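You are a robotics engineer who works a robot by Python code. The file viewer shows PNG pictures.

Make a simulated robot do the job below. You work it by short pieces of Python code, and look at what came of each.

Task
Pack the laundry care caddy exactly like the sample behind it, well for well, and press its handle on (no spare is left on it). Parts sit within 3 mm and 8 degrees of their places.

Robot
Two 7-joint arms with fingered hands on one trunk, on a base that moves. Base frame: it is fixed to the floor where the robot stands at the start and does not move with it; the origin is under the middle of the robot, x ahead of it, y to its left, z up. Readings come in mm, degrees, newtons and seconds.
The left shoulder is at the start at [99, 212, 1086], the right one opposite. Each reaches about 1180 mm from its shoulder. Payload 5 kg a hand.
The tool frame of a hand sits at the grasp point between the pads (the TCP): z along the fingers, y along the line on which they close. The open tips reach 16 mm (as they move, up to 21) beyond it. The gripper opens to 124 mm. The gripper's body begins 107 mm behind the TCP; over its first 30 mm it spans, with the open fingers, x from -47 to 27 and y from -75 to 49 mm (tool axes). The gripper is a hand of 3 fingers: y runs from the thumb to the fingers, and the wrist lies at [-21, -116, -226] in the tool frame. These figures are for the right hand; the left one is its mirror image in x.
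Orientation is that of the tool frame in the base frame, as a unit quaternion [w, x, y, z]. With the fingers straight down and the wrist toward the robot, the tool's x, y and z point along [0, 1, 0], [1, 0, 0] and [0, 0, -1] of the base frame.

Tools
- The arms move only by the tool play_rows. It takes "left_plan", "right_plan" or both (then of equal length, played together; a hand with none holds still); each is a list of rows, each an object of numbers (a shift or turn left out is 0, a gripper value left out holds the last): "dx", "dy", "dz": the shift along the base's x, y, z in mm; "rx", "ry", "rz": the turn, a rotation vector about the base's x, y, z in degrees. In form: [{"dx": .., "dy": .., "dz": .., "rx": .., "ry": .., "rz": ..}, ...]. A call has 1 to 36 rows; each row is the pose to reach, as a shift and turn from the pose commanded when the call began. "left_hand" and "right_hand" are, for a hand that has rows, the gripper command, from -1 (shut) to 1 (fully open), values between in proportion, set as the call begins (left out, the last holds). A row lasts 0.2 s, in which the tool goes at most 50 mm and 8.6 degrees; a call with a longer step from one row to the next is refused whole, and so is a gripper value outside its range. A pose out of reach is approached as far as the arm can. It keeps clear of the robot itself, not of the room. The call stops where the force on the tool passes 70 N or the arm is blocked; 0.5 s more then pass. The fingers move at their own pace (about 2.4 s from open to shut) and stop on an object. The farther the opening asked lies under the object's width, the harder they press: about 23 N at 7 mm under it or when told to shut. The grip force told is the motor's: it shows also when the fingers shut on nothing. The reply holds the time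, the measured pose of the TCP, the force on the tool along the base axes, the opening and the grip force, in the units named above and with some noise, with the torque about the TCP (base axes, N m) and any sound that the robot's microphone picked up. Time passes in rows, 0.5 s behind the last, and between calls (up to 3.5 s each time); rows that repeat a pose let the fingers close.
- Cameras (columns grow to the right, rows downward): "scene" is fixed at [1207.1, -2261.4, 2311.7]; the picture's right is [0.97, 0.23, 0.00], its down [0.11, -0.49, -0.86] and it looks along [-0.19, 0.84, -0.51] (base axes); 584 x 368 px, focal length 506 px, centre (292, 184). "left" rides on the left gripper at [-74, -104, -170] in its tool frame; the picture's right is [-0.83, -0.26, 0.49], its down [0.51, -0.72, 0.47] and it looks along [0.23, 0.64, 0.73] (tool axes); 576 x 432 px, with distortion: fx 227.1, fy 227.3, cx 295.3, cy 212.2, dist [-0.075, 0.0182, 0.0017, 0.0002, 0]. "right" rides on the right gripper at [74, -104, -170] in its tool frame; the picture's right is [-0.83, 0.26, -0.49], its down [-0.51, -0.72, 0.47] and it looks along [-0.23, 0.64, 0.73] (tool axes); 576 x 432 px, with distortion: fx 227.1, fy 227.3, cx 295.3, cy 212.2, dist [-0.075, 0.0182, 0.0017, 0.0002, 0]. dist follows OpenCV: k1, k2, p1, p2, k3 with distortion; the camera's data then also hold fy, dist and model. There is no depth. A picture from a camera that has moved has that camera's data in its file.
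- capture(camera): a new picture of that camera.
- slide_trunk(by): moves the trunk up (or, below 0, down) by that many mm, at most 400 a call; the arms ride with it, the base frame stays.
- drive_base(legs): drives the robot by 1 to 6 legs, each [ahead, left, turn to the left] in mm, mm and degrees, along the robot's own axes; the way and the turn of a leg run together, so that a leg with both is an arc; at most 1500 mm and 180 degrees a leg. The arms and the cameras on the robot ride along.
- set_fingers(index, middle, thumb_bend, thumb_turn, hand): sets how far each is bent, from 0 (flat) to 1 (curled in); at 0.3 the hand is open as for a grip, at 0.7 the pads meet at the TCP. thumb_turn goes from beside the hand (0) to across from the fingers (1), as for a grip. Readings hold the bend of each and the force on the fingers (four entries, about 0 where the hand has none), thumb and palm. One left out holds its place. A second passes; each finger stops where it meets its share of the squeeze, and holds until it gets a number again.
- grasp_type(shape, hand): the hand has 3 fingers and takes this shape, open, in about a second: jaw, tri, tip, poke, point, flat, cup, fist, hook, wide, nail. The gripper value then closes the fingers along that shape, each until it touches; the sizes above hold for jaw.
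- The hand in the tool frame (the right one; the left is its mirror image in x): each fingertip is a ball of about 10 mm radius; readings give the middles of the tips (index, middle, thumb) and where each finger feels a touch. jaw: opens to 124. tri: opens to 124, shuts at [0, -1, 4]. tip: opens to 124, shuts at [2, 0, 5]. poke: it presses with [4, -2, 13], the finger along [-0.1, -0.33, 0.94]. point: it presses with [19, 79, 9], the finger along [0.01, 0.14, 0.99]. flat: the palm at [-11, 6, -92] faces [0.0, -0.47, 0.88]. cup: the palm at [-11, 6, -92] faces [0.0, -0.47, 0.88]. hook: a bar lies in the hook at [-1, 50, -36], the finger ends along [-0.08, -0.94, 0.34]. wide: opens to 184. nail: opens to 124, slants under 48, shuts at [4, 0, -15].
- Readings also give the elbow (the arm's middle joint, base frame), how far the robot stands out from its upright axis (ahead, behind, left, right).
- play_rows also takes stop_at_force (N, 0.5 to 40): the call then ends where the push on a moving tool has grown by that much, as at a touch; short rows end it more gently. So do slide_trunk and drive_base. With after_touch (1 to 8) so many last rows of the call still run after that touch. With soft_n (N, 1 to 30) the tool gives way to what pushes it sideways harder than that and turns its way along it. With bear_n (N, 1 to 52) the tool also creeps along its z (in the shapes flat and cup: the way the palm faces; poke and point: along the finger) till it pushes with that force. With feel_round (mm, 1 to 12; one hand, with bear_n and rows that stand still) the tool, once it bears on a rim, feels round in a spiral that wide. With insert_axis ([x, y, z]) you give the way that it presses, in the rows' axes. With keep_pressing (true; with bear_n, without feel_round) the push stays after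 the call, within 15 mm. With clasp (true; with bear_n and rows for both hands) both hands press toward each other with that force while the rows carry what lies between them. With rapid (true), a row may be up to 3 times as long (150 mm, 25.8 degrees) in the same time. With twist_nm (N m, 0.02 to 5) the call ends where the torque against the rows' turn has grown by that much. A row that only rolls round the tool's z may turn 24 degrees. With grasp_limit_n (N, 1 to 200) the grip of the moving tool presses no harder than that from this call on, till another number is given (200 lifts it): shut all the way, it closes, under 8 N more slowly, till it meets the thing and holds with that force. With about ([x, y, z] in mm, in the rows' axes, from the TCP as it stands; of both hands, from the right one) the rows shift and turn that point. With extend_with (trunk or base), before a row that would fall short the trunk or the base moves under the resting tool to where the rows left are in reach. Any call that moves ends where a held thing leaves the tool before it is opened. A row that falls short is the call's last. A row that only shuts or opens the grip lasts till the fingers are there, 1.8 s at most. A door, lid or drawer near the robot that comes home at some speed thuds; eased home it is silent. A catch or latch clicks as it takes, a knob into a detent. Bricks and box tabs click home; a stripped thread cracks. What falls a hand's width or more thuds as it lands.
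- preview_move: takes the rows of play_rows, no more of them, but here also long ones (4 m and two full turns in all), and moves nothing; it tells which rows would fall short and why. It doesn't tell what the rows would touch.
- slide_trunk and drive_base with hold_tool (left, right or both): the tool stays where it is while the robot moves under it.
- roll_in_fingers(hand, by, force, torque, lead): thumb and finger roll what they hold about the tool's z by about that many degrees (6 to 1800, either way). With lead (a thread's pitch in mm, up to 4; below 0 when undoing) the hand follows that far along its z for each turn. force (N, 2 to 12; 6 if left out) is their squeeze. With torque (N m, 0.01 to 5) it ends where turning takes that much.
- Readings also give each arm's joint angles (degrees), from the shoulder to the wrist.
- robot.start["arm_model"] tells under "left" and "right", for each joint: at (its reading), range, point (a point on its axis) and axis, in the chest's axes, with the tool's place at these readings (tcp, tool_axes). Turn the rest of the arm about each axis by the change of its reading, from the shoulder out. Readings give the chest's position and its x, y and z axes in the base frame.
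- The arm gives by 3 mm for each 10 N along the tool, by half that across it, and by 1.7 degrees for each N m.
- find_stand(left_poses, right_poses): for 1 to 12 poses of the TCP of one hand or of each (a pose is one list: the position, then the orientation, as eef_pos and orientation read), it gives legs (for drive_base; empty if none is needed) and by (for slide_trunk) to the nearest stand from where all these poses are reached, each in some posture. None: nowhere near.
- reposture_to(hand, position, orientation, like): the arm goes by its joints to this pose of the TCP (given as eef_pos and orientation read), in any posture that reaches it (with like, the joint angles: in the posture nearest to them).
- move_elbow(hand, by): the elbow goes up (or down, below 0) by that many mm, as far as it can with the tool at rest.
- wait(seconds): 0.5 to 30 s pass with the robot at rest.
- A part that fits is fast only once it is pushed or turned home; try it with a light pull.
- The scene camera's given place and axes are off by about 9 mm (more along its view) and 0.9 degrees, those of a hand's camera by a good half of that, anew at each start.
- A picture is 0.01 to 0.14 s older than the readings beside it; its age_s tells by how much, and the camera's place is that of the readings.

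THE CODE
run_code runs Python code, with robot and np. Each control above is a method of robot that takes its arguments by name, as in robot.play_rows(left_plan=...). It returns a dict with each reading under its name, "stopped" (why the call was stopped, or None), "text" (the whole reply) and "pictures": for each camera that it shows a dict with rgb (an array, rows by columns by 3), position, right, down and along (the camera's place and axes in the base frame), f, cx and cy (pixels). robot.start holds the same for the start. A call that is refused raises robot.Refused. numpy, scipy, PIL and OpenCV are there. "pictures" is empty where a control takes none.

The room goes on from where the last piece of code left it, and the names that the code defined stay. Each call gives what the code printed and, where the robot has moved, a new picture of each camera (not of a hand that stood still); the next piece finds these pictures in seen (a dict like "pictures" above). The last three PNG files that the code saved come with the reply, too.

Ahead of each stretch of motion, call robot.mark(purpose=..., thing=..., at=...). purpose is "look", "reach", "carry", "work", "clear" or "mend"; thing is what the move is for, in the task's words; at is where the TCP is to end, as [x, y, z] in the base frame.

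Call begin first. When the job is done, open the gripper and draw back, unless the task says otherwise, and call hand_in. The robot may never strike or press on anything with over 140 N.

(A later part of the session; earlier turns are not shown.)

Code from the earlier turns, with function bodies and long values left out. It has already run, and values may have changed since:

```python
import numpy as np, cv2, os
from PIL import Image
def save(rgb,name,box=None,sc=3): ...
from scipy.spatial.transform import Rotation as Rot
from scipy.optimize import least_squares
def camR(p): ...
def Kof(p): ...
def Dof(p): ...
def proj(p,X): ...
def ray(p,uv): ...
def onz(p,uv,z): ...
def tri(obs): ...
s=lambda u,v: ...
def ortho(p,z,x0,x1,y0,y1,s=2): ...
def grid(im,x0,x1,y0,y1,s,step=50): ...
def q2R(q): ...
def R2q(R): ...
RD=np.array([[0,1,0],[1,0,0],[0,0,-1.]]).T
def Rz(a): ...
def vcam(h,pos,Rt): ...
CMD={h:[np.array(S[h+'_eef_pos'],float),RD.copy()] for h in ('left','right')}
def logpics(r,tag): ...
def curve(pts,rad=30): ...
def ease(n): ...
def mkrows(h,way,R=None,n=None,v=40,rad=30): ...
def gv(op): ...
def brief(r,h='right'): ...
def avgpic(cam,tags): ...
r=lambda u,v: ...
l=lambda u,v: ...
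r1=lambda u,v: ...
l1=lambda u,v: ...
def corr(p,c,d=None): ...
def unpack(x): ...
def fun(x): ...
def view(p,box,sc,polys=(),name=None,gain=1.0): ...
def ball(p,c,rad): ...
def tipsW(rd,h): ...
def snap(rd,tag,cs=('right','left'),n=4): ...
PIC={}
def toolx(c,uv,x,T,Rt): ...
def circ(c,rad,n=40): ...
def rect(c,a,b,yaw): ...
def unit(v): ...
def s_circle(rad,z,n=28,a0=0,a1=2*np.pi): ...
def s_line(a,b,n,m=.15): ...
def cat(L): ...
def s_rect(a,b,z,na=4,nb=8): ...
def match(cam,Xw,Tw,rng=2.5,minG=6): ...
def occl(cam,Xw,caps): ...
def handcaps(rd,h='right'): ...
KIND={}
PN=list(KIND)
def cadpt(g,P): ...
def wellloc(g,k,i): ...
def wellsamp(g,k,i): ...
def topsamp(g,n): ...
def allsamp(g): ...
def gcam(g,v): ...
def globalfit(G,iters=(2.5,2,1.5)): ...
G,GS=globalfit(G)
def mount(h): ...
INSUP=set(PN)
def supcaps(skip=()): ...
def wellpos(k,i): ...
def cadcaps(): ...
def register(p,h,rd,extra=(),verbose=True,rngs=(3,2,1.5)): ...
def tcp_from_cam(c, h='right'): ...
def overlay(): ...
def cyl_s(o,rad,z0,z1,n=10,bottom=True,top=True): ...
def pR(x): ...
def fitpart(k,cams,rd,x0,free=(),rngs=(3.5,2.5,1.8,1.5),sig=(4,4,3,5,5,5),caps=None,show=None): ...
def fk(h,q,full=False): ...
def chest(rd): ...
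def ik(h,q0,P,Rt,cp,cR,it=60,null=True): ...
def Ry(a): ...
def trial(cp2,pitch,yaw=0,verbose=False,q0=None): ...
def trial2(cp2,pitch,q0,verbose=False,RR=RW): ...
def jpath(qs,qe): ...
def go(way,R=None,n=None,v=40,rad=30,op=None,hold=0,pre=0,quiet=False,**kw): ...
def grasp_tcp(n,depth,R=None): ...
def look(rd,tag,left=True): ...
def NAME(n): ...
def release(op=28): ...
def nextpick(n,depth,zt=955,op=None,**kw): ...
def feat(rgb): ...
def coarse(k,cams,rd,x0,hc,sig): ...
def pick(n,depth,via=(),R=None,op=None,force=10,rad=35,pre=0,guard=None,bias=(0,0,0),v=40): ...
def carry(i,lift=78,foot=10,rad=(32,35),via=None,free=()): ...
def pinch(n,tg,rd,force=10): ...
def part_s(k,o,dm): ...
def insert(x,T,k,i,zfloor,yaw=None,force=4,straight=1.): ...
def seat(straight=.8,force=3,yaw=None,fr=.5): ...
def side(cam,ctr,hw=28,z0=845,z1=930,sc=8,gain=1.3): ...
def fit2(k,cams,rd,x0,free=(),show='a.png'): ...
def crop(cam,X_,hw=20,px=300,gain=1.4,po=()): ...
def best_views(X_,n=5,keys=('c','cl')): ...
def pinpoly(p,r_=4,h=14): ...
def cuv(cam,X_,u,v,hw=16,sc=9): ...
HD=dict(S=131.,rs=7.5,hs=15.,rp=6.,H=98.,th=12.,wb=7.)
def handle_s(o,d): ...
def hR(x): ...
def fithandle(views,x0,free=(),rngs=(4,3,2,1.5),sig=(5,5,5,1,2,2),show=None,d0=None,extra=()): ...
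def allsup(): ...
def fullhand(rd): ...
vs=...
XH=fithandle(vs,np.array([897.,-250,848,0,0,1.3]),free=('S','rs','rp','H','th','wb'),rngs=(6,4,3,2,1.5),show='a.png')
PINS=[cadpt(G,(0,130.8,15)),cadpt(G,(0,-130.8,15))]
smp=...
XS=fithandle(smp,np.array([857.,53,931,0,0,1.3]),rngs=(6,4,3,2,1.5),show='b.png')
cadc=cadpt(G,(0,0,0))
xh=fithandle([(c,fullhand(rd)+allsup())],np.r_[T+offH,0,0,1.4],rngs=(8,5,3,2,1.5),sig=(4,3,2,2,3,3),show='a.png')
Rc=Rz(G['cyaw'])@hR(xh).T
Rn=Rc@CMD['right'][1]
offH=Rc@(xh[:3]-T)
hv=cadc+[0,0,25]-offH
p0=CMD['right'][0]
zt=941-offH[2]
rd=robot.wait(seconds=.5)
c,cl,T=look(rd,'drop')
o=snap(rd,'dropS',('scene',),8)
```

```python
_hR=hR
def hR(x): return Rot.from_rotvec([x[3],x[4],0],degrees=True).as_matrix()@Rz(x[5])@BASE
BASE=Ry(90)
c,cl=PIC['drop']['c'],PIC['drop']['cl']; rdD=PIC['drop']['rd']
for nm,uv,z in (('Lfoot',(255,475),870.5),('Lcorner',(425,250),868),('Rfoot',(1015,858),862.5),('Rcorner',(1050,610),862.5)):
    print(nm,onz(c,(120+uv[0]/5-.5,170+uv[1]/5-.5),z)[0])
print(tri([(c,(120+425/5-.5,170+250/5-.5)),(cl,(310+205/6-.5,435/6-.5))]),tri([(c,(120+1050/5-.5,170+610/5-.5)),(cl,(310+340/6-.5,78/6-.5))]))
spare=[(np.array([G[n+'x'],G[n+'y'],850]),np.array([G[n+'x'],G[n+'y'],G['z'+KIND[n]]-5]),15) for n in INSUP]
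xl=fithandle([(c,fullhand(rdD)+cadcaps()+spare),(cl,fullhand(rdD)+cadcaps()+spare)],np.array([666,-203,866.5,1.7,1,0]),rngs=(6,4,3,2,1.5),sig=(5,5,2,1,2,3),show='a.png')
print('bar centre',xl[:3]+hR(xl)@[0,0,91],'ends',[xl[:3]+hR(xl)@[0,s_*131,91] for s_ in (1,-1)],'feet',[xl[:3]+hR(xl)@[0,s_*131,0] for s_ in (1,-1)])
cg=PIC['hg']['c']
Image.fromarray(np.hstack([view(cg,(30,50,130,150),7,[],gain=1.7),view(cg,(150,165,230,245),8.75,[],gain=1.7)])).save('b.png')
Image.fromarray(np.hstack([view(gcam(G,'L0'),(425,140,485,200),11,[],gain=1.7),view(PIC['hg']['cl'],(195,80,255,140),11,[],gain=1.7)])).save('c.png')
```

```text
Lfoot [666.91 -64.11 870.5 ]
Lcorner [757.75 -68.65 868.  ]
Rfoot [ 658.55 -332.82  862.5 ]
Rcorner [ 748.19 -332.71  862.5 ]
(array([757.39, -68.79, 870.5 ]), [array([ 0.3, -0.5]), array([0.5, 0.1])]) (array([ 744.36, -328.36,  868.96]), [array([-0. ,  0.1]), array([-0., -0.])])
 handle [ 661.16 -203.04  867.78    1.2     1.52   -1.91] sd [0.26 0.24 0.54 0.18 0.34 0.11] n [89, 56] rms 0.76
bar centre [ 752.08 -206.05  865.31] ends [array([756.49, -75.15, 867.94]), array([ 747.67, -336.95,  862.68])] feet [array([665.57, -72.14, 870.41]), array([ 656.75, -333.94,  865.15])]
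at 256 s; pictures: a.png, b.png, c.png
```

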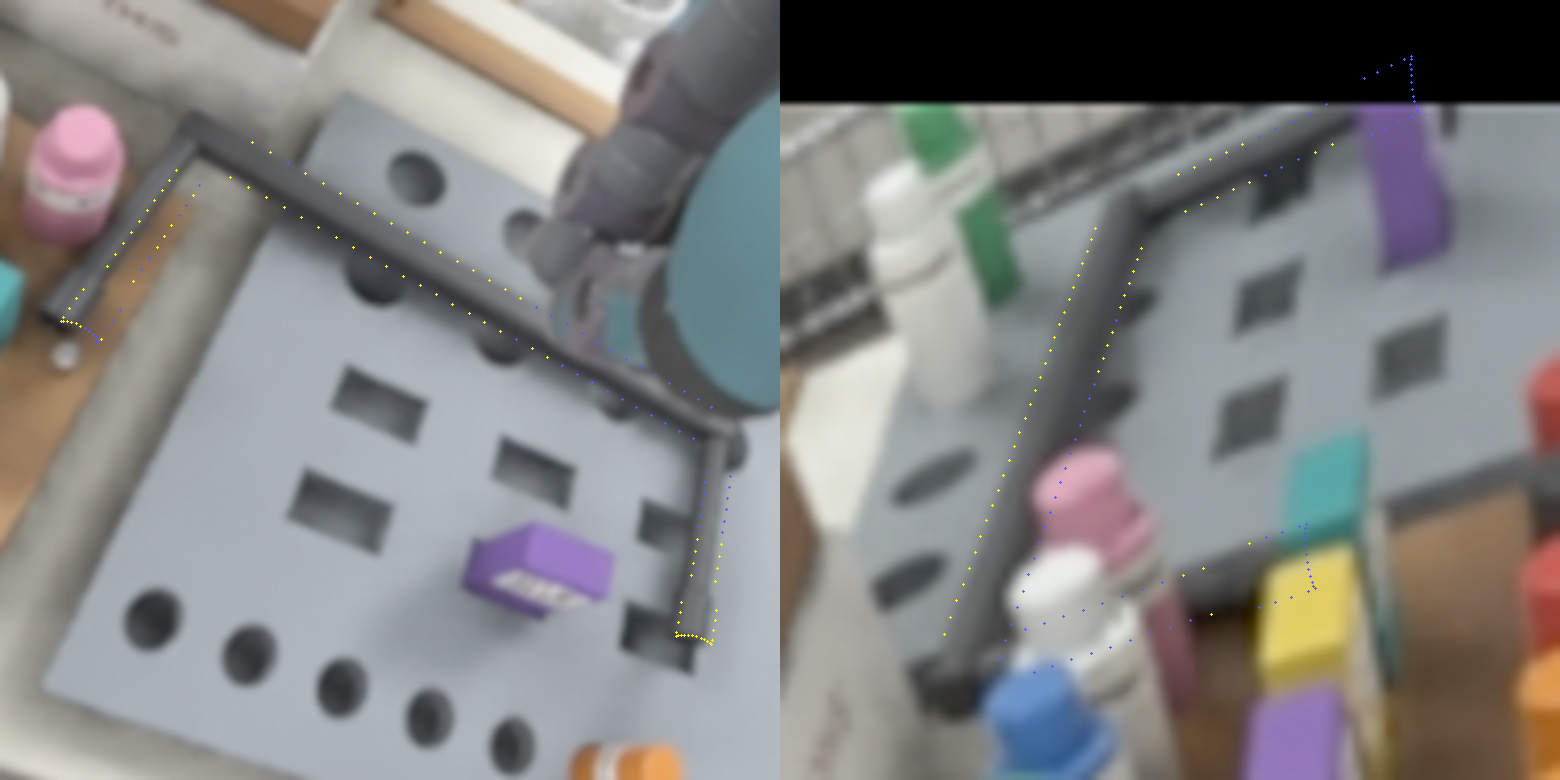

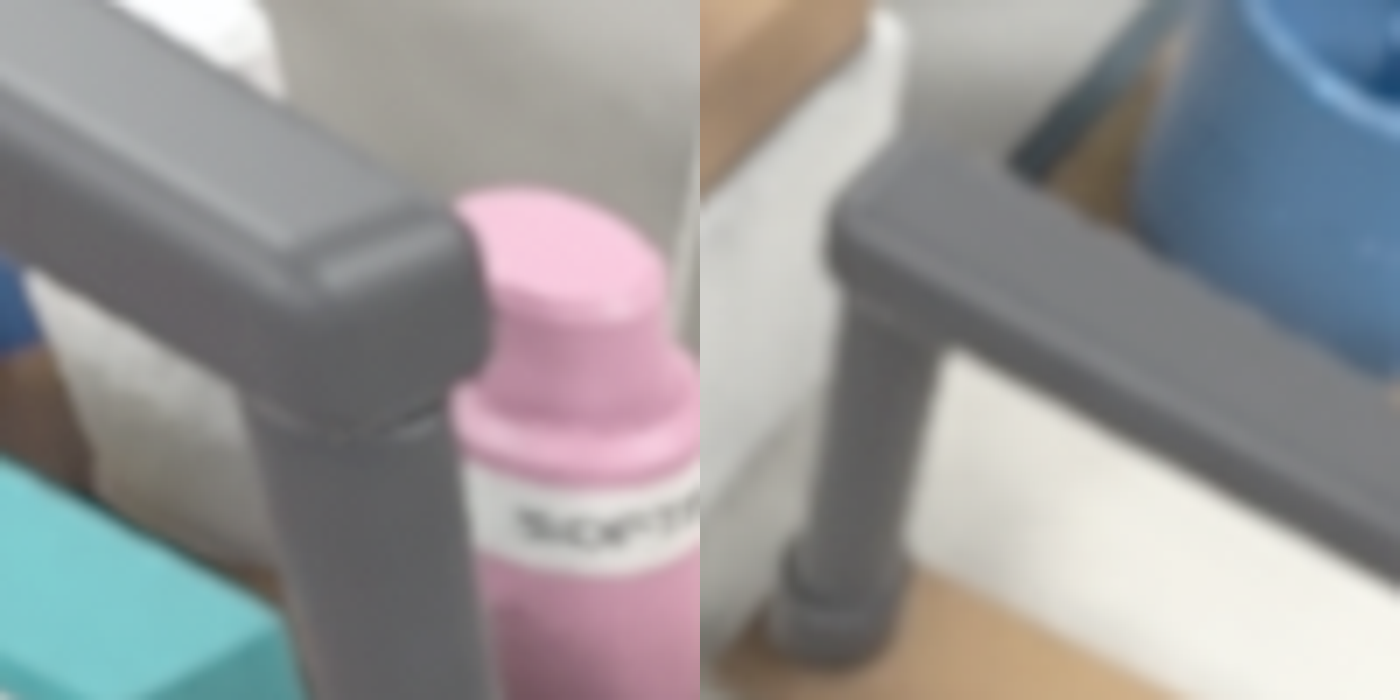

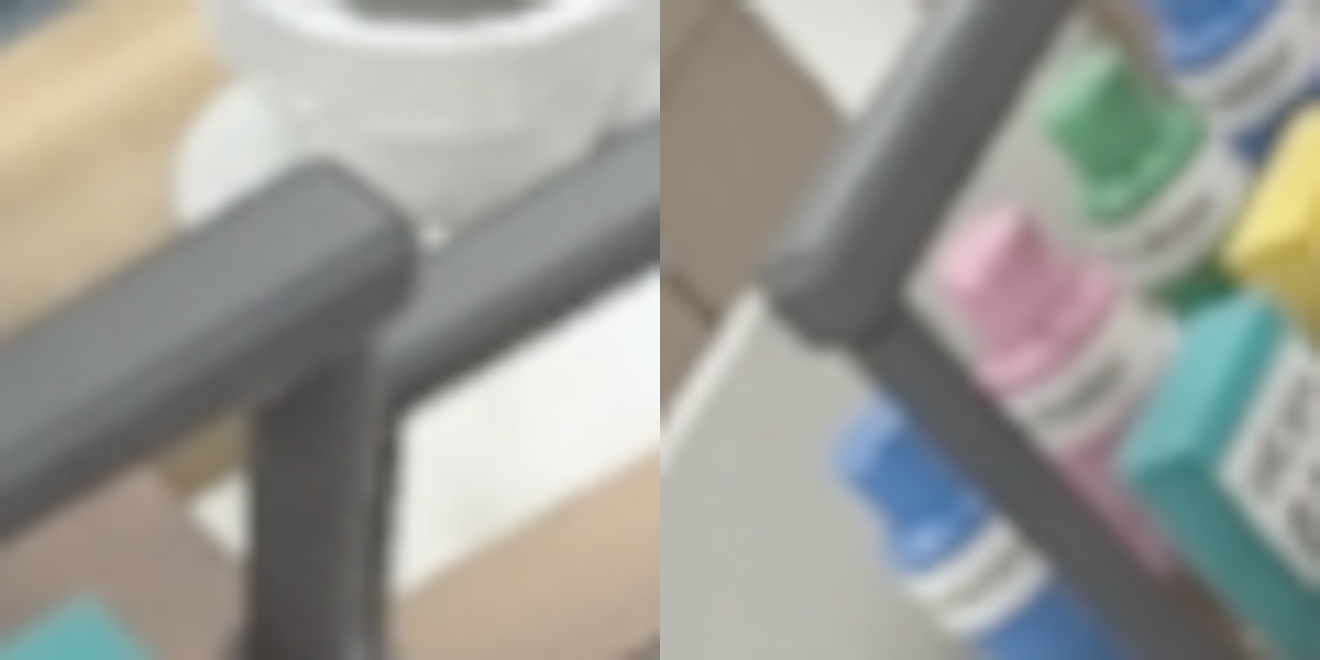

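```python
def handle_s(o,d):
    L=[]
    for s_ in (1,-1):
        off=np.array([0,s_*d['S'],0]); oo=o-off
        for X_,T_ in cyl_s(oo,d['rs'],1,d['hs'],4,bottom=False,top=False)+cyl_s(oo,d['rs'],0,1,1,top=False)[2:]: L.append((X_+off,T_))
        nrm=unit([-oo[1],oo[0]]); cr=3.
        for t_ in (1,-1):
            n_=nrm*t_; e=np.sign(n_)*(d['rp']-cr)+cr*n_
            X_,T_=s_line([*e,d['hs']+6],[*e,d['H']-d['th']-8],10,.08); L.append((X_+off,T_))
    ob=np.array([o[0],o[2]-(d['H']-d['th']/2)]); nrm=unit([-ob[1],ob[0]]); cr=3.
    for s_ in (1,-1):
        n_=nrm*s_; e=np.sign(n_)*[d['wb']-cr,d['th']/2-cr]+cr*n_
        L.append(s_line([e[0],-d['S'],d['H']-d['th']/2+e[1]],[e[0],d['S'],d['H']-d['th']/2+e[1]],30,.05))
    return cat(L)
BASE=np.eye(3); HD.update(wb=7.8,th=12.,rp=5.)
vs2=vs+[(PIC['hhov']['c'],fullhand(PIC['hhov']['rd'])+allsup())]
xx=fithandle(vs2,XH[:6],free=('S','rs','rp','H','th','wb'),rngs=(2.5,2,1.5))
xx2=fithandle(smp+[(PIC['hg']['c'],[]),(PIC['drop']['c'],[]),(PIC['drop']['cl'],handcaps(rdD,'left'))],XS[:6],free=('S','rs','rp','H','th','wb'),rngs=(2.5,2,1.5))
HD.update(dict(zip(('rs','rp','H','th','wb'),xx[7:]))); print(HD)
BASE=Ry(90)
xl=fithandle([(c,fullhand(rdD)+cadcaps()+spare),(cl,fullhand(rdD)+cadcaps()+spare)],np.array([662.5,-199,867.5,1.2,1,-1.9]),rngs=(3,2.5,2,1.5),sig=(3,3,2,1,2,2),show='a.png')
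zb=HD['H']-HD['th']/2
print('bar centre',xl[:3]+hR(xl)@[0,0,zb],'ends',[xl[:3]+hR(xl)@[0,s_*131,zb] for s_ in (1,-1)],'feet',[xl[:3]+hR(xl)@[0,s_*131,0] for s_ in (1,-1)])
cp,cR=chest(rdD); q=np.array(rdD['right_joint angles'])
path=[((752,-203,872),-3),((740,-203,960),-3),((720,-203,1020),-30),((690,-203,1050),-60),((660,-190,1050),-90),((650,-60,1050),-90),((649,56,1030),-90),((649,56,985),-90),((649,56,958),-90),((560,56,970),-90)]
for p_,a in path:
    q,e_,mg,el=ik('right',q,p_,Ry(a)@RD,cp,cR,60); print(p_,a,q.round(0),'err %.1f'%e_,'margin %.0f j%d'%(mg.min(),mg.argmin()+1),el.round(0))
p0,R0_=CMD['right']; rows=[]
for p_,a in path:
    d_=np.array(p_)-p0; w_=Rot.from_matrix(Ry(a)@RD@R0_.T).as_rotvec(degrees=True); rows.append(dict(zip(('dx','dy','dz','rx','ry','rz'),map(float,np.r_[d_,w_]))))
print(robot.preview_move(right_plan=rows)['text'])
```

```text
handle [ 898.18 -246.29  846.87   -0.06    0.47    1.22  130.65    7.3     4.71   97.06   12.87    7.31] sd [0.21 0.07 0.27 0.06 0.17 0.06 0.08 0.09 0.05 0.32 0.24 0.16] n [138, 135, 89, 71, 41, 77, 99, 112] rms 0.63
 handle [855.72  52.45 933.38  -0.14  -0.64   1.34 130.55   7.68   4.78  97.91  12.5    7.86] sd [0.13 0.07 0.22 0.05 0.14 0.04 0.06 0.09 0.04 0.27 0.21 0.18] n [91, 94, 106, 89, 40, 119, 103] rms 1.31
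{'S': 130.85, 'rs': np.float64(7.296452951537076), 'hs': 15.0, 'rp': np.float64(4.707682013314068), 'H': np.float64(97.06396984301931), 'th': np.float64(12.867220999465104), 'wb': np.float64(7.308661721063057)}
 handle [ 659.27 -196.71  871.86    1.66    1.71   -1.8 ] sd [0.22 0.21 0.45 0.14 0.35 0.1 ] n [99, 57] rms 0.72
bar centre [ 749.81 -199.51  869.08] ends [array([753.98, -68.63, 872.76]), array([ 745.64, -330.4 ,  865.39])] feet [array([663.44, -65.83, 875.54]), array([ 655.1 , -327.59,  868.17])]
(752, -203, 872) -3 [121.  58. -86. 119.  52. -73.  67.] err 0.0 margin 25 j4 [ 382. -595. 1083.]
(740, -203, 960) -3 [126.  58. -80. 120.  60. -80.  63.] err 0.0 margin 24 j4 [ 382. -596. 1108.]
(720, -203, 1020) -30 [121.  64. -76. 136.  32. -77.  75.] err 0.0 margin 8 j4 [ 335. -627. 1090.]
(690, -203, 1050) -60 [106.  69. -76. 144. -14. -76.  88.] err 18.4 margin 0 j4 [ 294. -643. 1041.]
(660, -190, 1050) -90 [ 86.  65. -76. 141. -65. -78. 100.] err 0.0 margin 3 j4 [ 286. -628.  958.]
(650, -60, 1050) -90 [ 78.  42. -69. 139. -68. -77.  80.] err 0.0 margin 5 j4 [ 362. -509.  834.]
(649, 56, 1030) -90 [ 72.  24. -67. 131. -75. -73.  71.] err 0.0 margin 13 j4 [ 378. -373.  747.]
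(649, 56, 985) -90 [ 65.  24. -66. 128. -82. -69.  75.] err 0.0 margin 16 j4 [ 335. -372.  717.]
(649, 56, 958) -90 [ 61.  23. -64. 126. -86. -67.  79.] err 0.0 margin 18 j4 [ 309. -369.  700.]
(560, 56, 970) -90 [ 54.  22. -67. 135. -92. -67.  71.] err 0.0 margin 9 j4 [ 253. -361.  672.]
right hand would fall short: row 4, 5, 6, 7 (row 4: joint 4 at its end (1 is at the shoulder); short by 13.0 mm and 8.0 degrees; another posture of the arm reaches the last pose; with extend_with the robot looks for a place from which the rows are in reach)
right fingertips at the last pose, as now bent (base frame): [[564.0, 63.0, 976.0], [563.0, 40.0, 973.0], [562.0, 54.0, 964.0]]
at 256 s; pictures: scene, a.png
```

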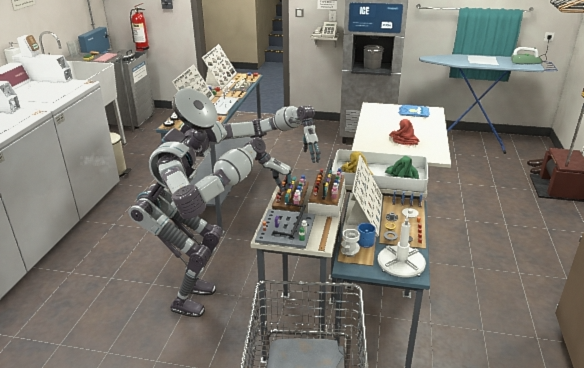

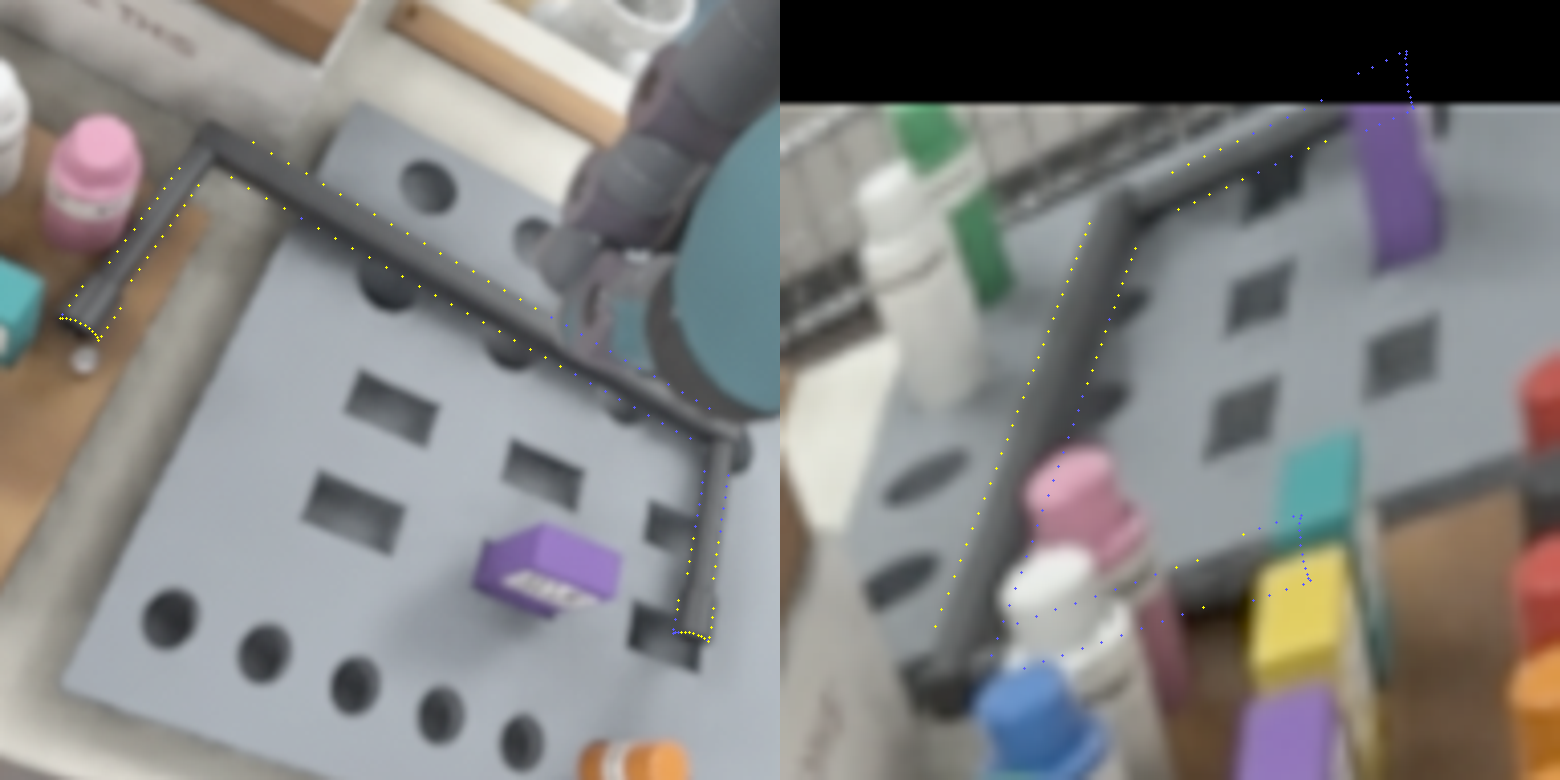

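```python
def traysamp(y):
    L=[]
    for n in PN:
        if n in INSUP: continue
        k=KIND[n]; X_,T_=s_rect(y[5],y[6],0) if k=='box' else s_circle(y[3] if k=='bottle' else y[4],0,16)
        L.append((X_@Rz(1.3).T+[G[n+'x']+y[0],G[n+'y']+y[1],y[2]],T_@Rz(1.3).T))
    return cat(L)
y=np.array([0,0,855,14,8.6,17.5,35.]); tv=[(PIC[t][k],fullhand(PIC[t]['rd'])+cadcaps()+spare) for t,k in (('drop','c'),('drop','cl'),('hhov','c'),('hg','c'),('hhov','cl'),('blueBpre','c'))]
for rng in (3,2,1.5):
    Xw,Tw=traysamp(y); M=[]
    for c_,caps in tv: m,n_,w=match(c_,Xw,Tw,rng); M.append((m,n_,w*~occl(c_,Xw,caps)))
    y=least_squares(lambda y:np.concatenate([((proj(c_,traysamp(y)[0])-m)*n_).sum(1)*w/.4 for (c_,_),(m,n_,w) in zip(tv,M)]),y,loss='cauchy').x
print('tray',y); ZT=y[2]
RL=Rz(-1.8)@Ry(-3)@RD
barL=np.array([751.5,-200.5,(868+ZT+8)/2]); tgL=barL-RL@[-2,0,4.2]; print(tgL)
robot.mark(purpose='mend',thing='handle',at=[float(a) for a in tgL])
rd=go([np.r_[tgL[:2],985],tgL+[0,0,30]],RL,op=28,rad=60,v=32)
c,cl,T=look(rd,'lie1')
xl=fithandle([(c,fullhand(rd)+cadcaps()+spare),(cl,fullhand(rd)+cadcaps()+spare)],np.array([661,-198,868,1.2,1.5,-1.8]),rngs=(4,3,2,1.5),sig=(3,3,1,.7,1,2),show='a.png')
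print('bar centre',xl[:3]+hR(xl)@[0,0,zb],'ends',[xl[:3]+hR(xl)@[0,s_*131,zb] for s_ in (1,-1)],'feet',[xl[:3]+hR(xl)@[0,s_*131,0] for s_ in (1,-1)])
```

```text
tray [ -0.01   0.31 856.96  14.4    8.83  18.68  35.91]
[ 751.34 -198.49  870.68]
t=258.7 stop=None pos=[752.0, -199.7, 900.6] cmd=[ 751.34 -198.49  900.68] rerr=[0.37, 0.08, 0.19] F=[0.1, -0.4, 0.0] T=[-0.04, -0.04, -0.01] op=28.4 gf=0.1 tips=[[9.0, 22.8, 5.1], [-15.8, 23.6, 5.1], [-0.6, -26.2, 3.0]] ff=[0.0, 0.0, 0.0, 0.0, 0.1, 0.0]
 look lie1 T [ 751.76 -199.64  901.2 ] reading [752.0, -199.7, 900.6] d [ 0.04  0.01 -0.08 -0.68  0.86 -0.57]
 handle [ 660.18 -197.95  870.6     1.2     2.26   -1.99] sd [0.18 0.18 0.33 0.13 0.24 0.08] n [103, 41] rms 0.76
bar centre [ 750.69 -201.06  866.97] ends [array([755.28, -70.17, 869.52]), array([ 746.09, -331.96,  864.42])] feet [array([664.78, -67.06, 873.16]), array([ 655.58, -328.85,  868.05])]
at 259 s; pictures: scene, right, a.png
```

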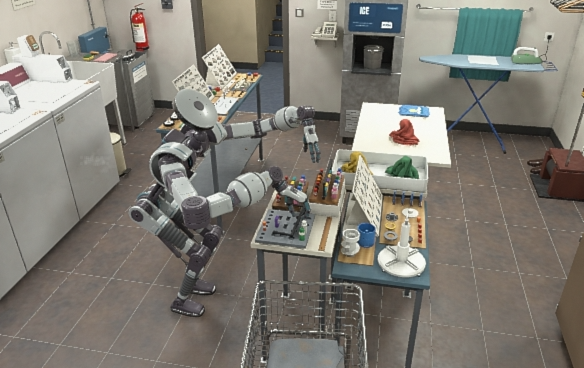

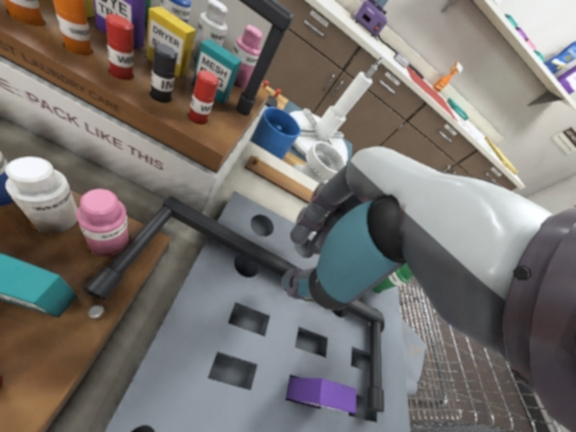

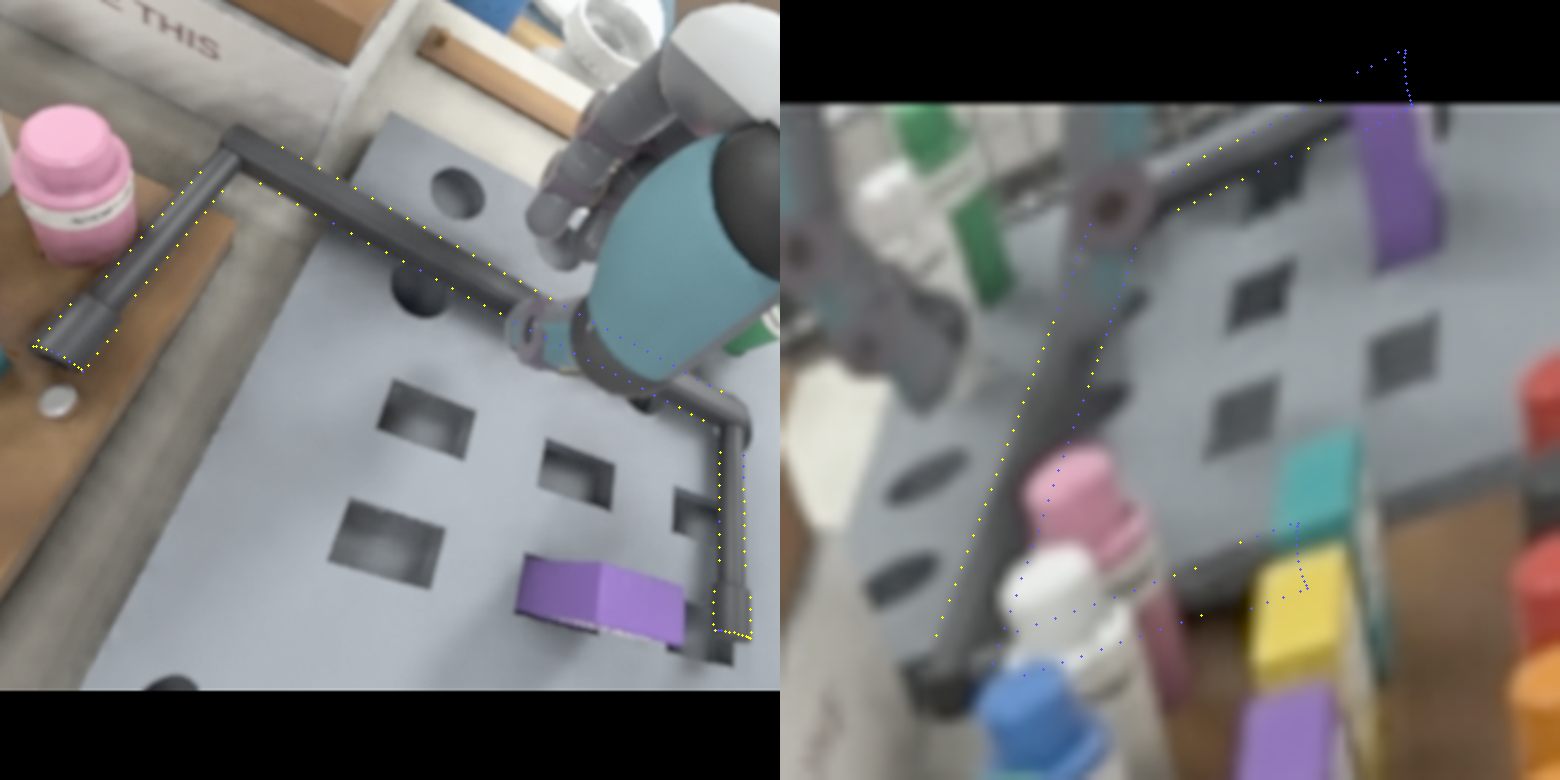

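```python
p0=CMD['right'][0].copy(); tg=np.array([751.7,-199.,868.5]); d_=tg-p0
rows=[dict(dx=float(d_[0]*min(1,j/3)),dy=float(d_[1]*min(1,j/3)),dz=float(z-p0[2])) for j,z in enumerate([896,891,886,881,877,874.5,872.5,871,869.7,868.5],1)]
rd=robot.play_rows(right_plan=rows,stop_at_force=2.5)
CMD['right'][0]=np.array(rd['right_eef_pos'],float) if rd['stopped'] else tg
brief(rd); print(rd.get('right_touch'))
c,cl,T=look(rd,'lie2')
Image.fromarray(np.hstack([crop(c,T,50,700,gain=1.5),crop(cl,T,35,700,gain=1.5)])).save('a.png')
```

```text
t=260.7 stop=stopped in row 7 (right hand): the force on the tool changed by as much as was asked; the commanded pose now lies on the row's line, as far along as the tool got pos=[751.4, -200.8, 876.4] cmd=[ 751.4 -200.8  876.4] rerr=[0.37, 0.08, 0.19] F=[0.6, 0.2, 0.1] T=[-0.02, -0.04, -0.01] op=28.2 gf=0.0 tips=[[9.0, 22.8, 5.1], [-15.8, 23.6, 5.1], [-0.6, -26.2, 3.0]] ff=[0.1, 0.1, 0.1, 0.0, 0.2, 0.1]
None
 look lie2 T [ 751.4  -200.59  875.15] reading [751.4, -200.8, 876.4] d [ 0.01 -0.01 -0.18 -1.59  0.11  0.01]
at 261 s; pictures: scene, right, a.png
```

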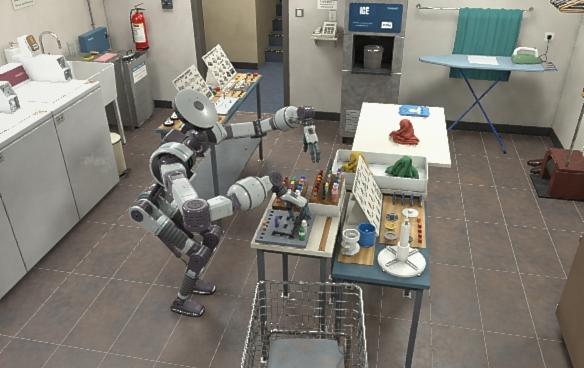

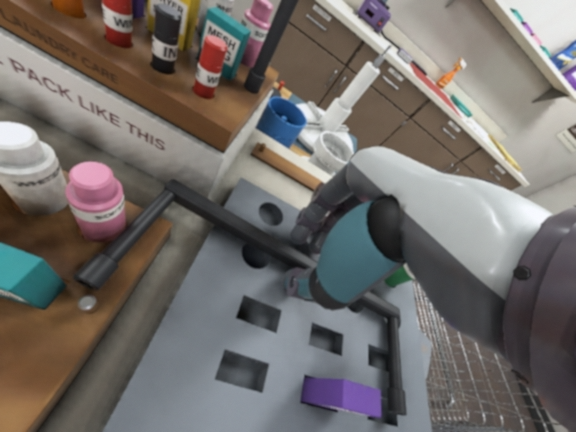

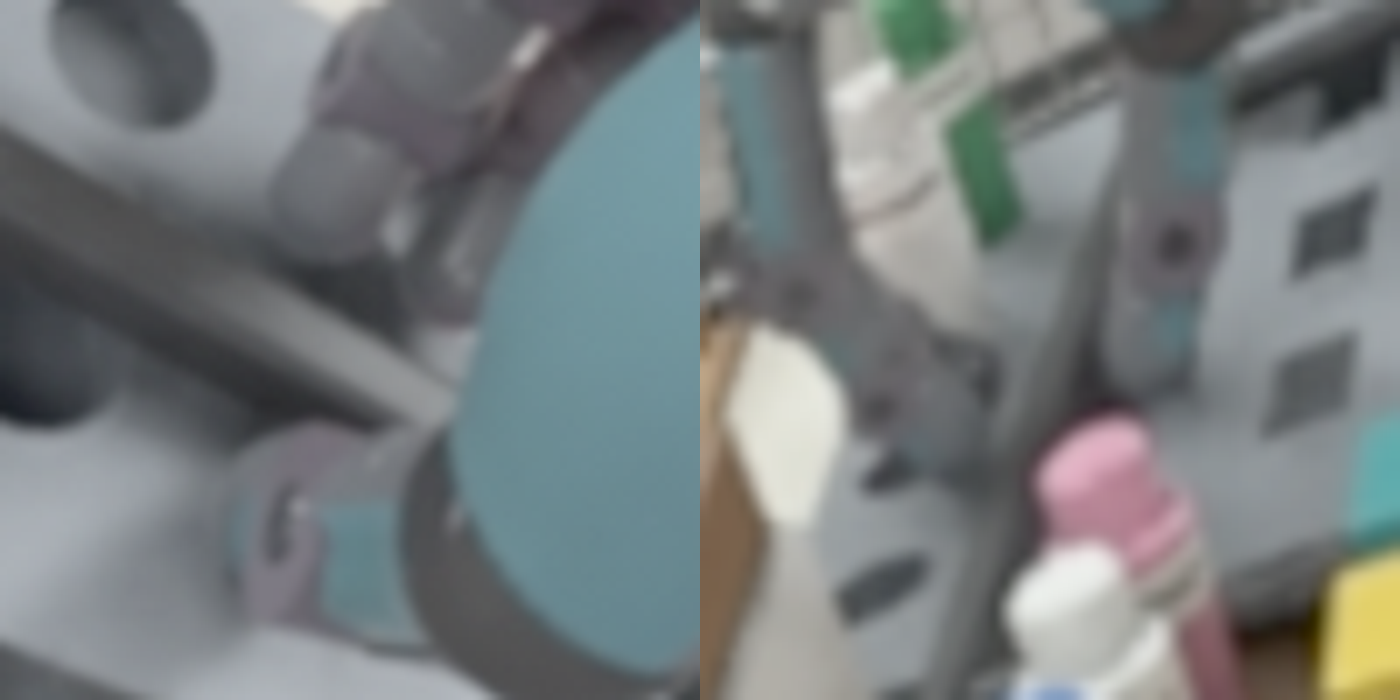

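```python
rd=robot.play_rows(right_plan=[dict(dx=0.)]*5,bear_n=3); brief(rd); print(rd.get('right_touch'),rd.get('right_mean force'))
if rd['right_eef_pos'][2]<875.5 and not rd['stopped']:
    rd=robot.play_rows(right_plan=[dict(dx=0.)]*3,bear_n=3,right_hand=-1,grasp_limit_n=11); brief(rd); print(rd['text'])
CMD['right'][0]=np.array(rd['right_eef_pos'],float)
c,cl,T=look(rd,'lie3')
Image.fromarray(np.hstack([crop(c,T,50,700,gain=1.5),crop(cl,T,35,700,gain=1.5)])).save('a.png')
```

```text
t=262.2 stop=None pos=[751.4, -201.1, 876.6] cmd=[ 751.4 -200.8  876.4] rerr=[0.45, 0.16, 0.35] F=[0.2, -1.3, 2.4] T=[-0.03, 0.06, 0.03] op=28.0 gf=0.1 tips=[[9.0, 22.8, 5.1], [-15.8, 23.6, 5.1], [-0.1, -25.5, 4.0]] ff=[0.0, 0.0, 0.0, 0.1, 2.1, 0.1]
[None, None, [5.1, -29.6, 15.5]] [-0.09, -0.41, 2.95]
 look lie3 T [ 751.61 -200.85  875.33] reading [751.4, -201.1, 876.6] d [ 0.    0.   -0.16 -1.3   0.07 -0.04]
at 262 s; pictures: scene, a.png
```

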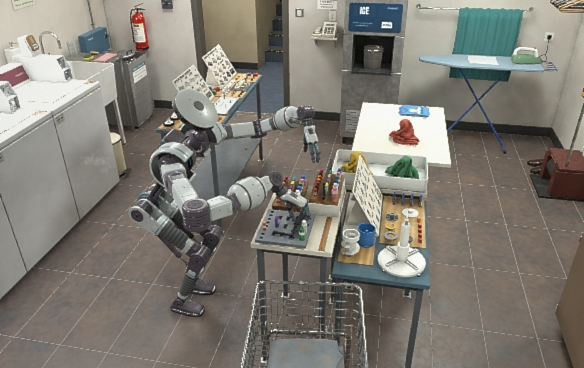

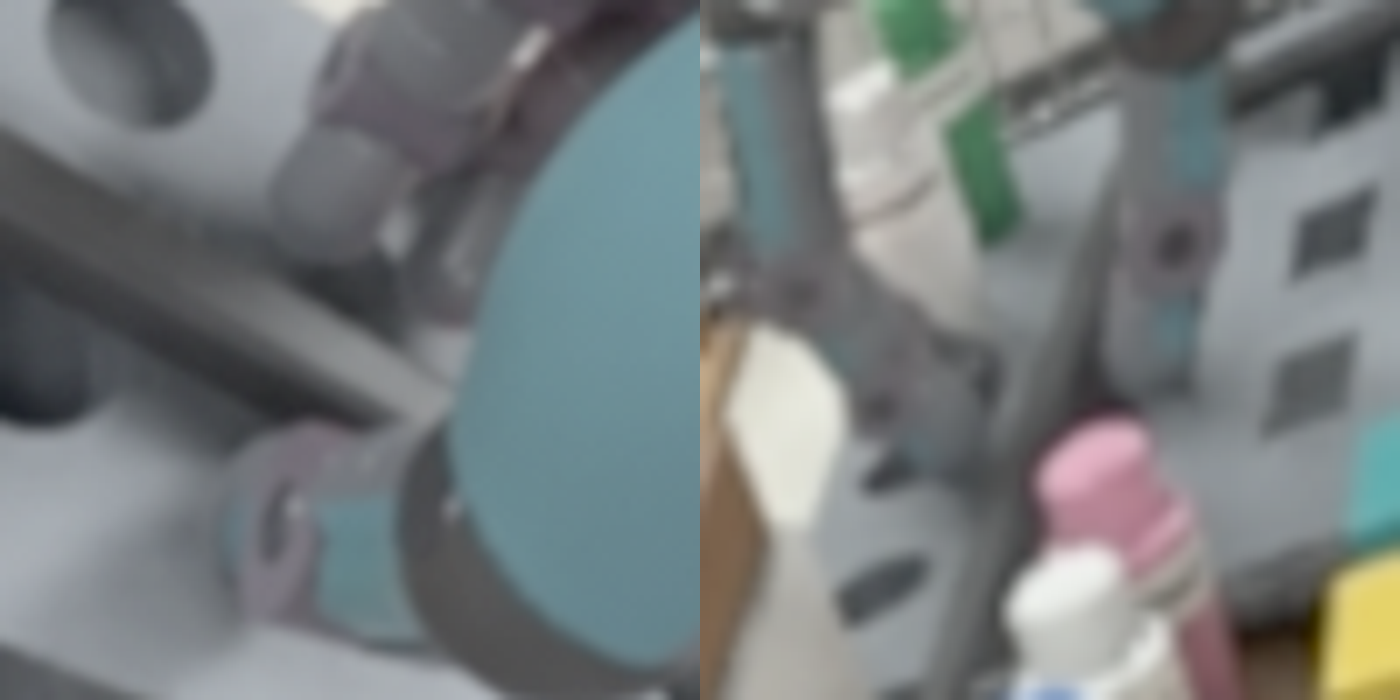

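```python
rd=robot.play_rows(right_plan=[dict(ry=1.),dict(ry=2.),dict(ry=3.),dict(ry=3.)],bear_n=3,about=[-29.,5.,-17.])
CMD['right'][1]=Ry(3)@CMD['right'][1]; brief(rd); print(rd.get('right_touch'),rd.get('right_mean force'))
if not rd['stopped']:
    rd=robot.play_rows(right_plan=[dict(dx=0.)]*2,bear_n=2,right_hand=-1,grasp_limit_n=11); brief(rd); print(rd.get('right_touch'),rd.get('right_mean force'))
CMD['right'][0]=np.array(rd['right_eef_pos'],float)
c,cl,T=look(rd,'lie4')
xl=fithandle([(c,fullhand(rd)+cadcaps()+spare),(cl,fullhand(rd)+cadcaps()+spare)],xl,rngs=(4,3,2,1.5),sig=(3,3,1,.7,1,2),show='b.png')
print('bar centre in tool',q2R(rd['right_orientation']).T@(xl[:3]+hR(xl)@[0,0,zb]-T))
Image.fromarray(np.hstack([crop(c,T,50,700,gain=1.5),crop(cl,T,35,700,gain=1.5)])).save('a.png')
```

```text
t=263.3 stop=None pos=[753.1, -200.4, 875.1] cmd=[ 751.4 -201.1  876.6] rerr=[-0.22, 0.33, 0.18] F=[-0.1, 0.2, 1.8] T=[0.04, 0.1, -0.01] op=27.7 gf=0.0 tips=[[9.0, 22.8, 5.1], [-15.8, 23.6, 5.1], [-0.1, -25.5, 4.0]] ff=[0.0, 0.0, 0.0, 0.1, 2.5, 0.0]
[None, None, [5.1, -29.7, 16.9]] None
t=264.8 stop=None pos=[753.3, -200.5, 874.9] cmd=[ 751.4 -201.1  876.6] rerr=[-0.22, 0.33, 0.18] F=[-0.2, -0.6, -0.5] T=[0.03, 0.01, -0.05] op=10.5 gf=11.4 tips=[[9.0, 13.1, 5.1], [-16.4, 14.0, 3.9], [-0.2, -16.5, 3.1]] ff=[6.8, 2.8, 0.0, 0.0, 9.7, 0.0]
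[[9.3, 6.7, 3.8], [-16.2, 6.1, 4.1], [-0.8, -7.5, 3.3]] [0.28, 0.2, 1.18]
 look lie4 T [ 752.39 -200.77  873.81] reading [753.3, -200.5, 874.9] d [ 0.    0.   -0.35 -0.9   0.15 -0.87]
 handle [ 660.16 -198.11  872.82    0.      2.73   -2.28] sd [0.11 0.19 0.38 0.15 0.27 0.05] n [90, 30] rms 0.68
bar centre in tool [-0.97 -1.72  5.33]
at 265 s; pictures: scene, right, b.png, a.png
```

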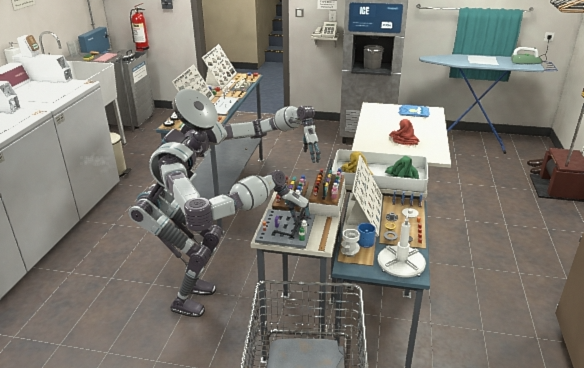

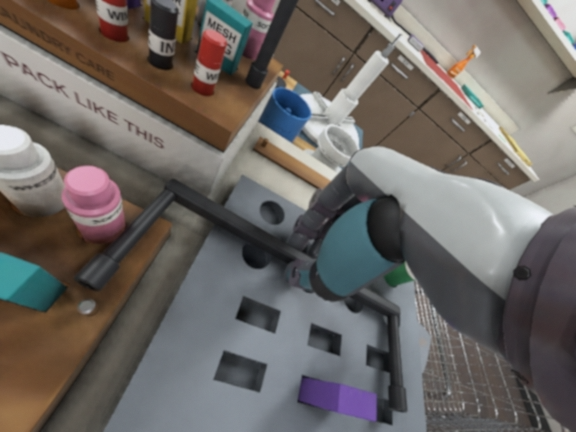

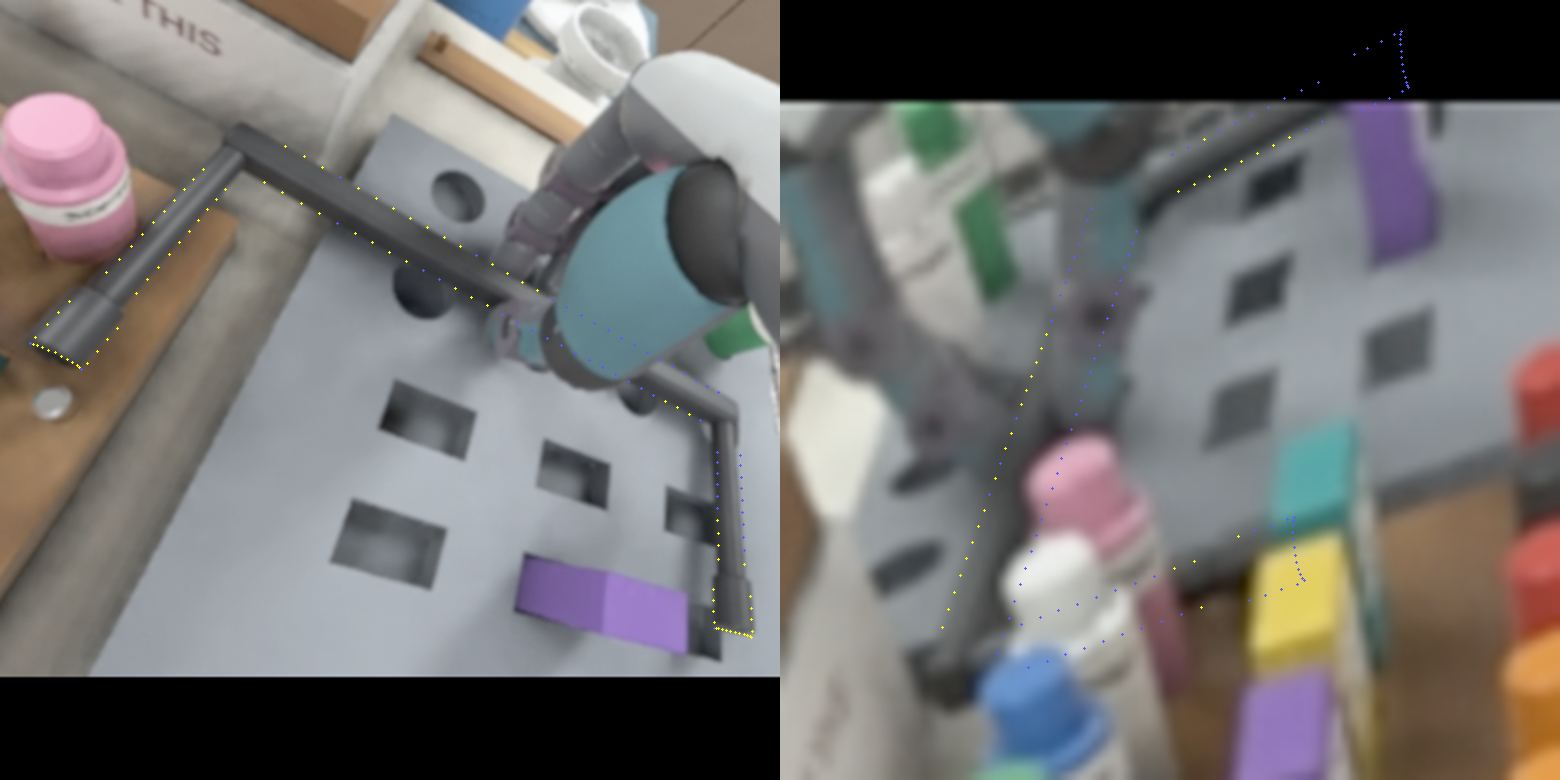

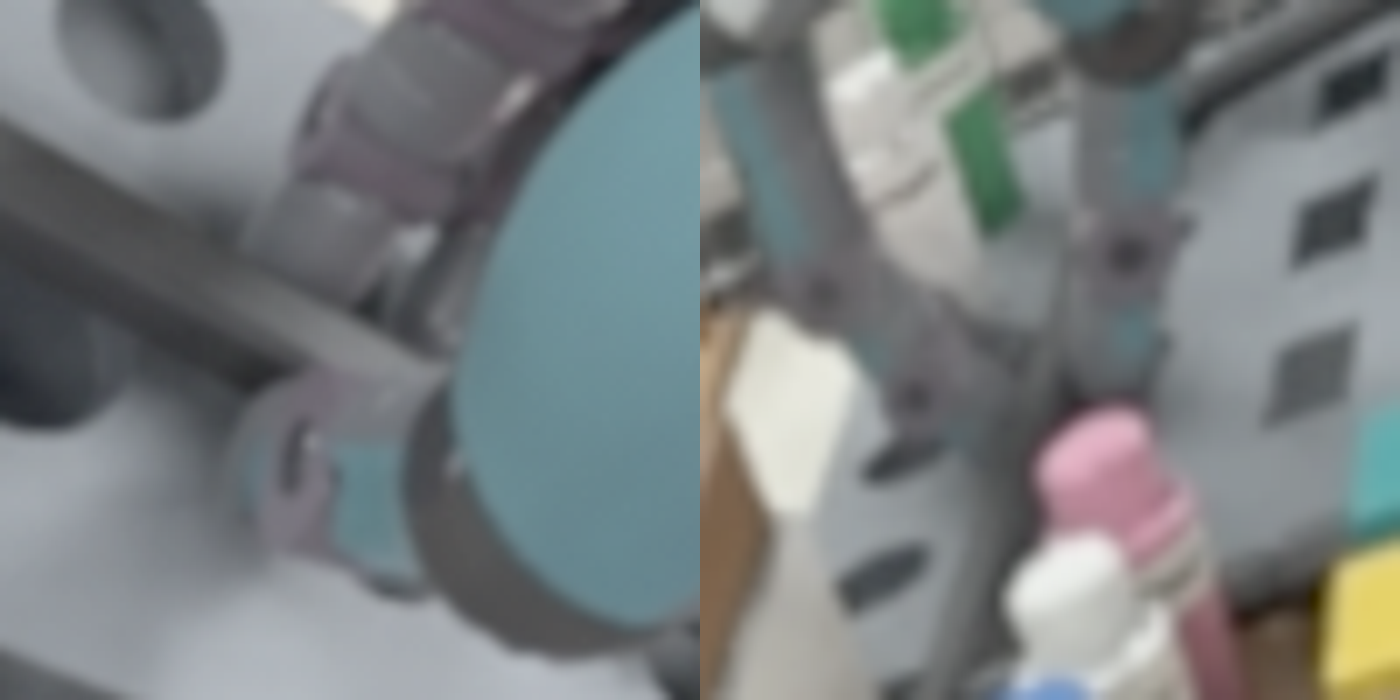

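```python
def inhand(rd,x,T):
    Rt=q2R(rd['right_orientation']); b=Rt.T@(x[:3]+hR(x)@[0,0,zb]-T); R=Rt.T@hR(x)
    print('  bar centre in tool',b,'bar dir',R[:,1],'post dir',-R[:,2]); return b,R
inhand(rd,xl,T)
rd=go([CMD['right'][0]+[0,-2.5,10]],n=4)
c,cl,T=look(rd,'lie5')
xl=fithandle([(c,fullhand(rd)+cadcaps()+spare),(cl,fullhand(rd)+cadcaps()+spare)],xl+[0,-2.5,8,0,0,0],rngs=(7,5,4,3,2,1.5),sig=(3,3,4,2,4,3),show='a.png'); inhand(rd,xl,T)
rd=robot.wait(seconds=2); brief(rd); print(rd.get('right_touch'),rd.get('right_mean force'))
c,cl,T=look(rd,'lie6')
xl=fithandle([(c,fullhand(rd)+cadcaps()+spare),(cl,fullhand(rd)+cadcaps()+spare)],xl,rngs=(4,3,2,1.5),sig=(3,3,4,2,4,3),show='b.png'); bH,RHt=inhand(rd,xl,T)
```

```text
bar centre in tool [-0.97 -1.72  5.33] bar dir [ 1.    0.01 -0.  ] post dir [ 0.01 -1.   -0.04]
t=265.9 stop=None pos=[753.0, -203.5, 882.6] cmd=[ 753.3 -203.   884.9] rerr=[-0.23, 0.17, 0.18] F=[0.0, -0.3, -0.6] T=[-0.03, -0.03, -0.02] op=10.0 gf=10.8 tips=[[9.0, 13.1, 5.1], [-16.4, 14.0, 3.9], [-0.2, -16.5, 3.1]] ff=[6.8, 3.1, 0.0, 0.0, 9.8, 0.0]
   touch [[8.9, 6.3, 3.4], [-15.9, 6.0, 4.4], [-0.2, -8.5, 3.8]]
 look lie5 T [ 752.67 -203.84  882.71] reading [753.0, -203.5, 882.6] d [-0.   -0.01 -0.19 -1.8   0.09 -1.28]
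 handle [ 660.9  -202.53  881.53   -0.44    3.58   -1.38] sd [0.12 0.17 0.3  0.16 0.25 0.06] n [81, 27] rms 0.64
  bar centre in tool [-0.89 -1.3   6.84] bar dir [ 1. -0.  0.] post dir [-0.   -1.   -0.06]
t=267.9 stop=None pos=[753.0, -203.5, 882.5] cmd=[ 753.3 -203.   884.9] rerr=[-0.23, 0.17, 0.18] F=[-0.6, 1.1, -1.0] T=[0.01, 0.02, -0.02] op=10.0 gf=11.0 tips=[[9.0, 13.1, 5.1], [-16.4, 14.0, 3.9], [-0.2, -16.5, 3.1]] ff=[6.8, 3.1, 0.0, 0.1, 9.7, 0.0]
[[8.8, 5.9, 4.3], [-15.7, 6.4, 3.2], [-0.1, -8.0, 4.1]] [-0.04, 0.11, -0.59]
 look lie6 T [ 752.68 -204.04  882.49] reading [753.0, -203.5, 882.5] d [-0.01  0.   -0.25 -1.66  0.02 -1.38]
 handle [ 660.94 -202.68  881.39   -0.38    3.67   -1.42] sd [0.13 0.16 0.29 0.15 0.25 0.06] n [81, 27] rms 0.62
  bar centre in tool [-0.9  -1.28  6.89] bar dir [ 1. -0.  0.] post dir [-0.   -1.   -0.06]
at 268 s; pictures: scene, right, a.png, b.png
```

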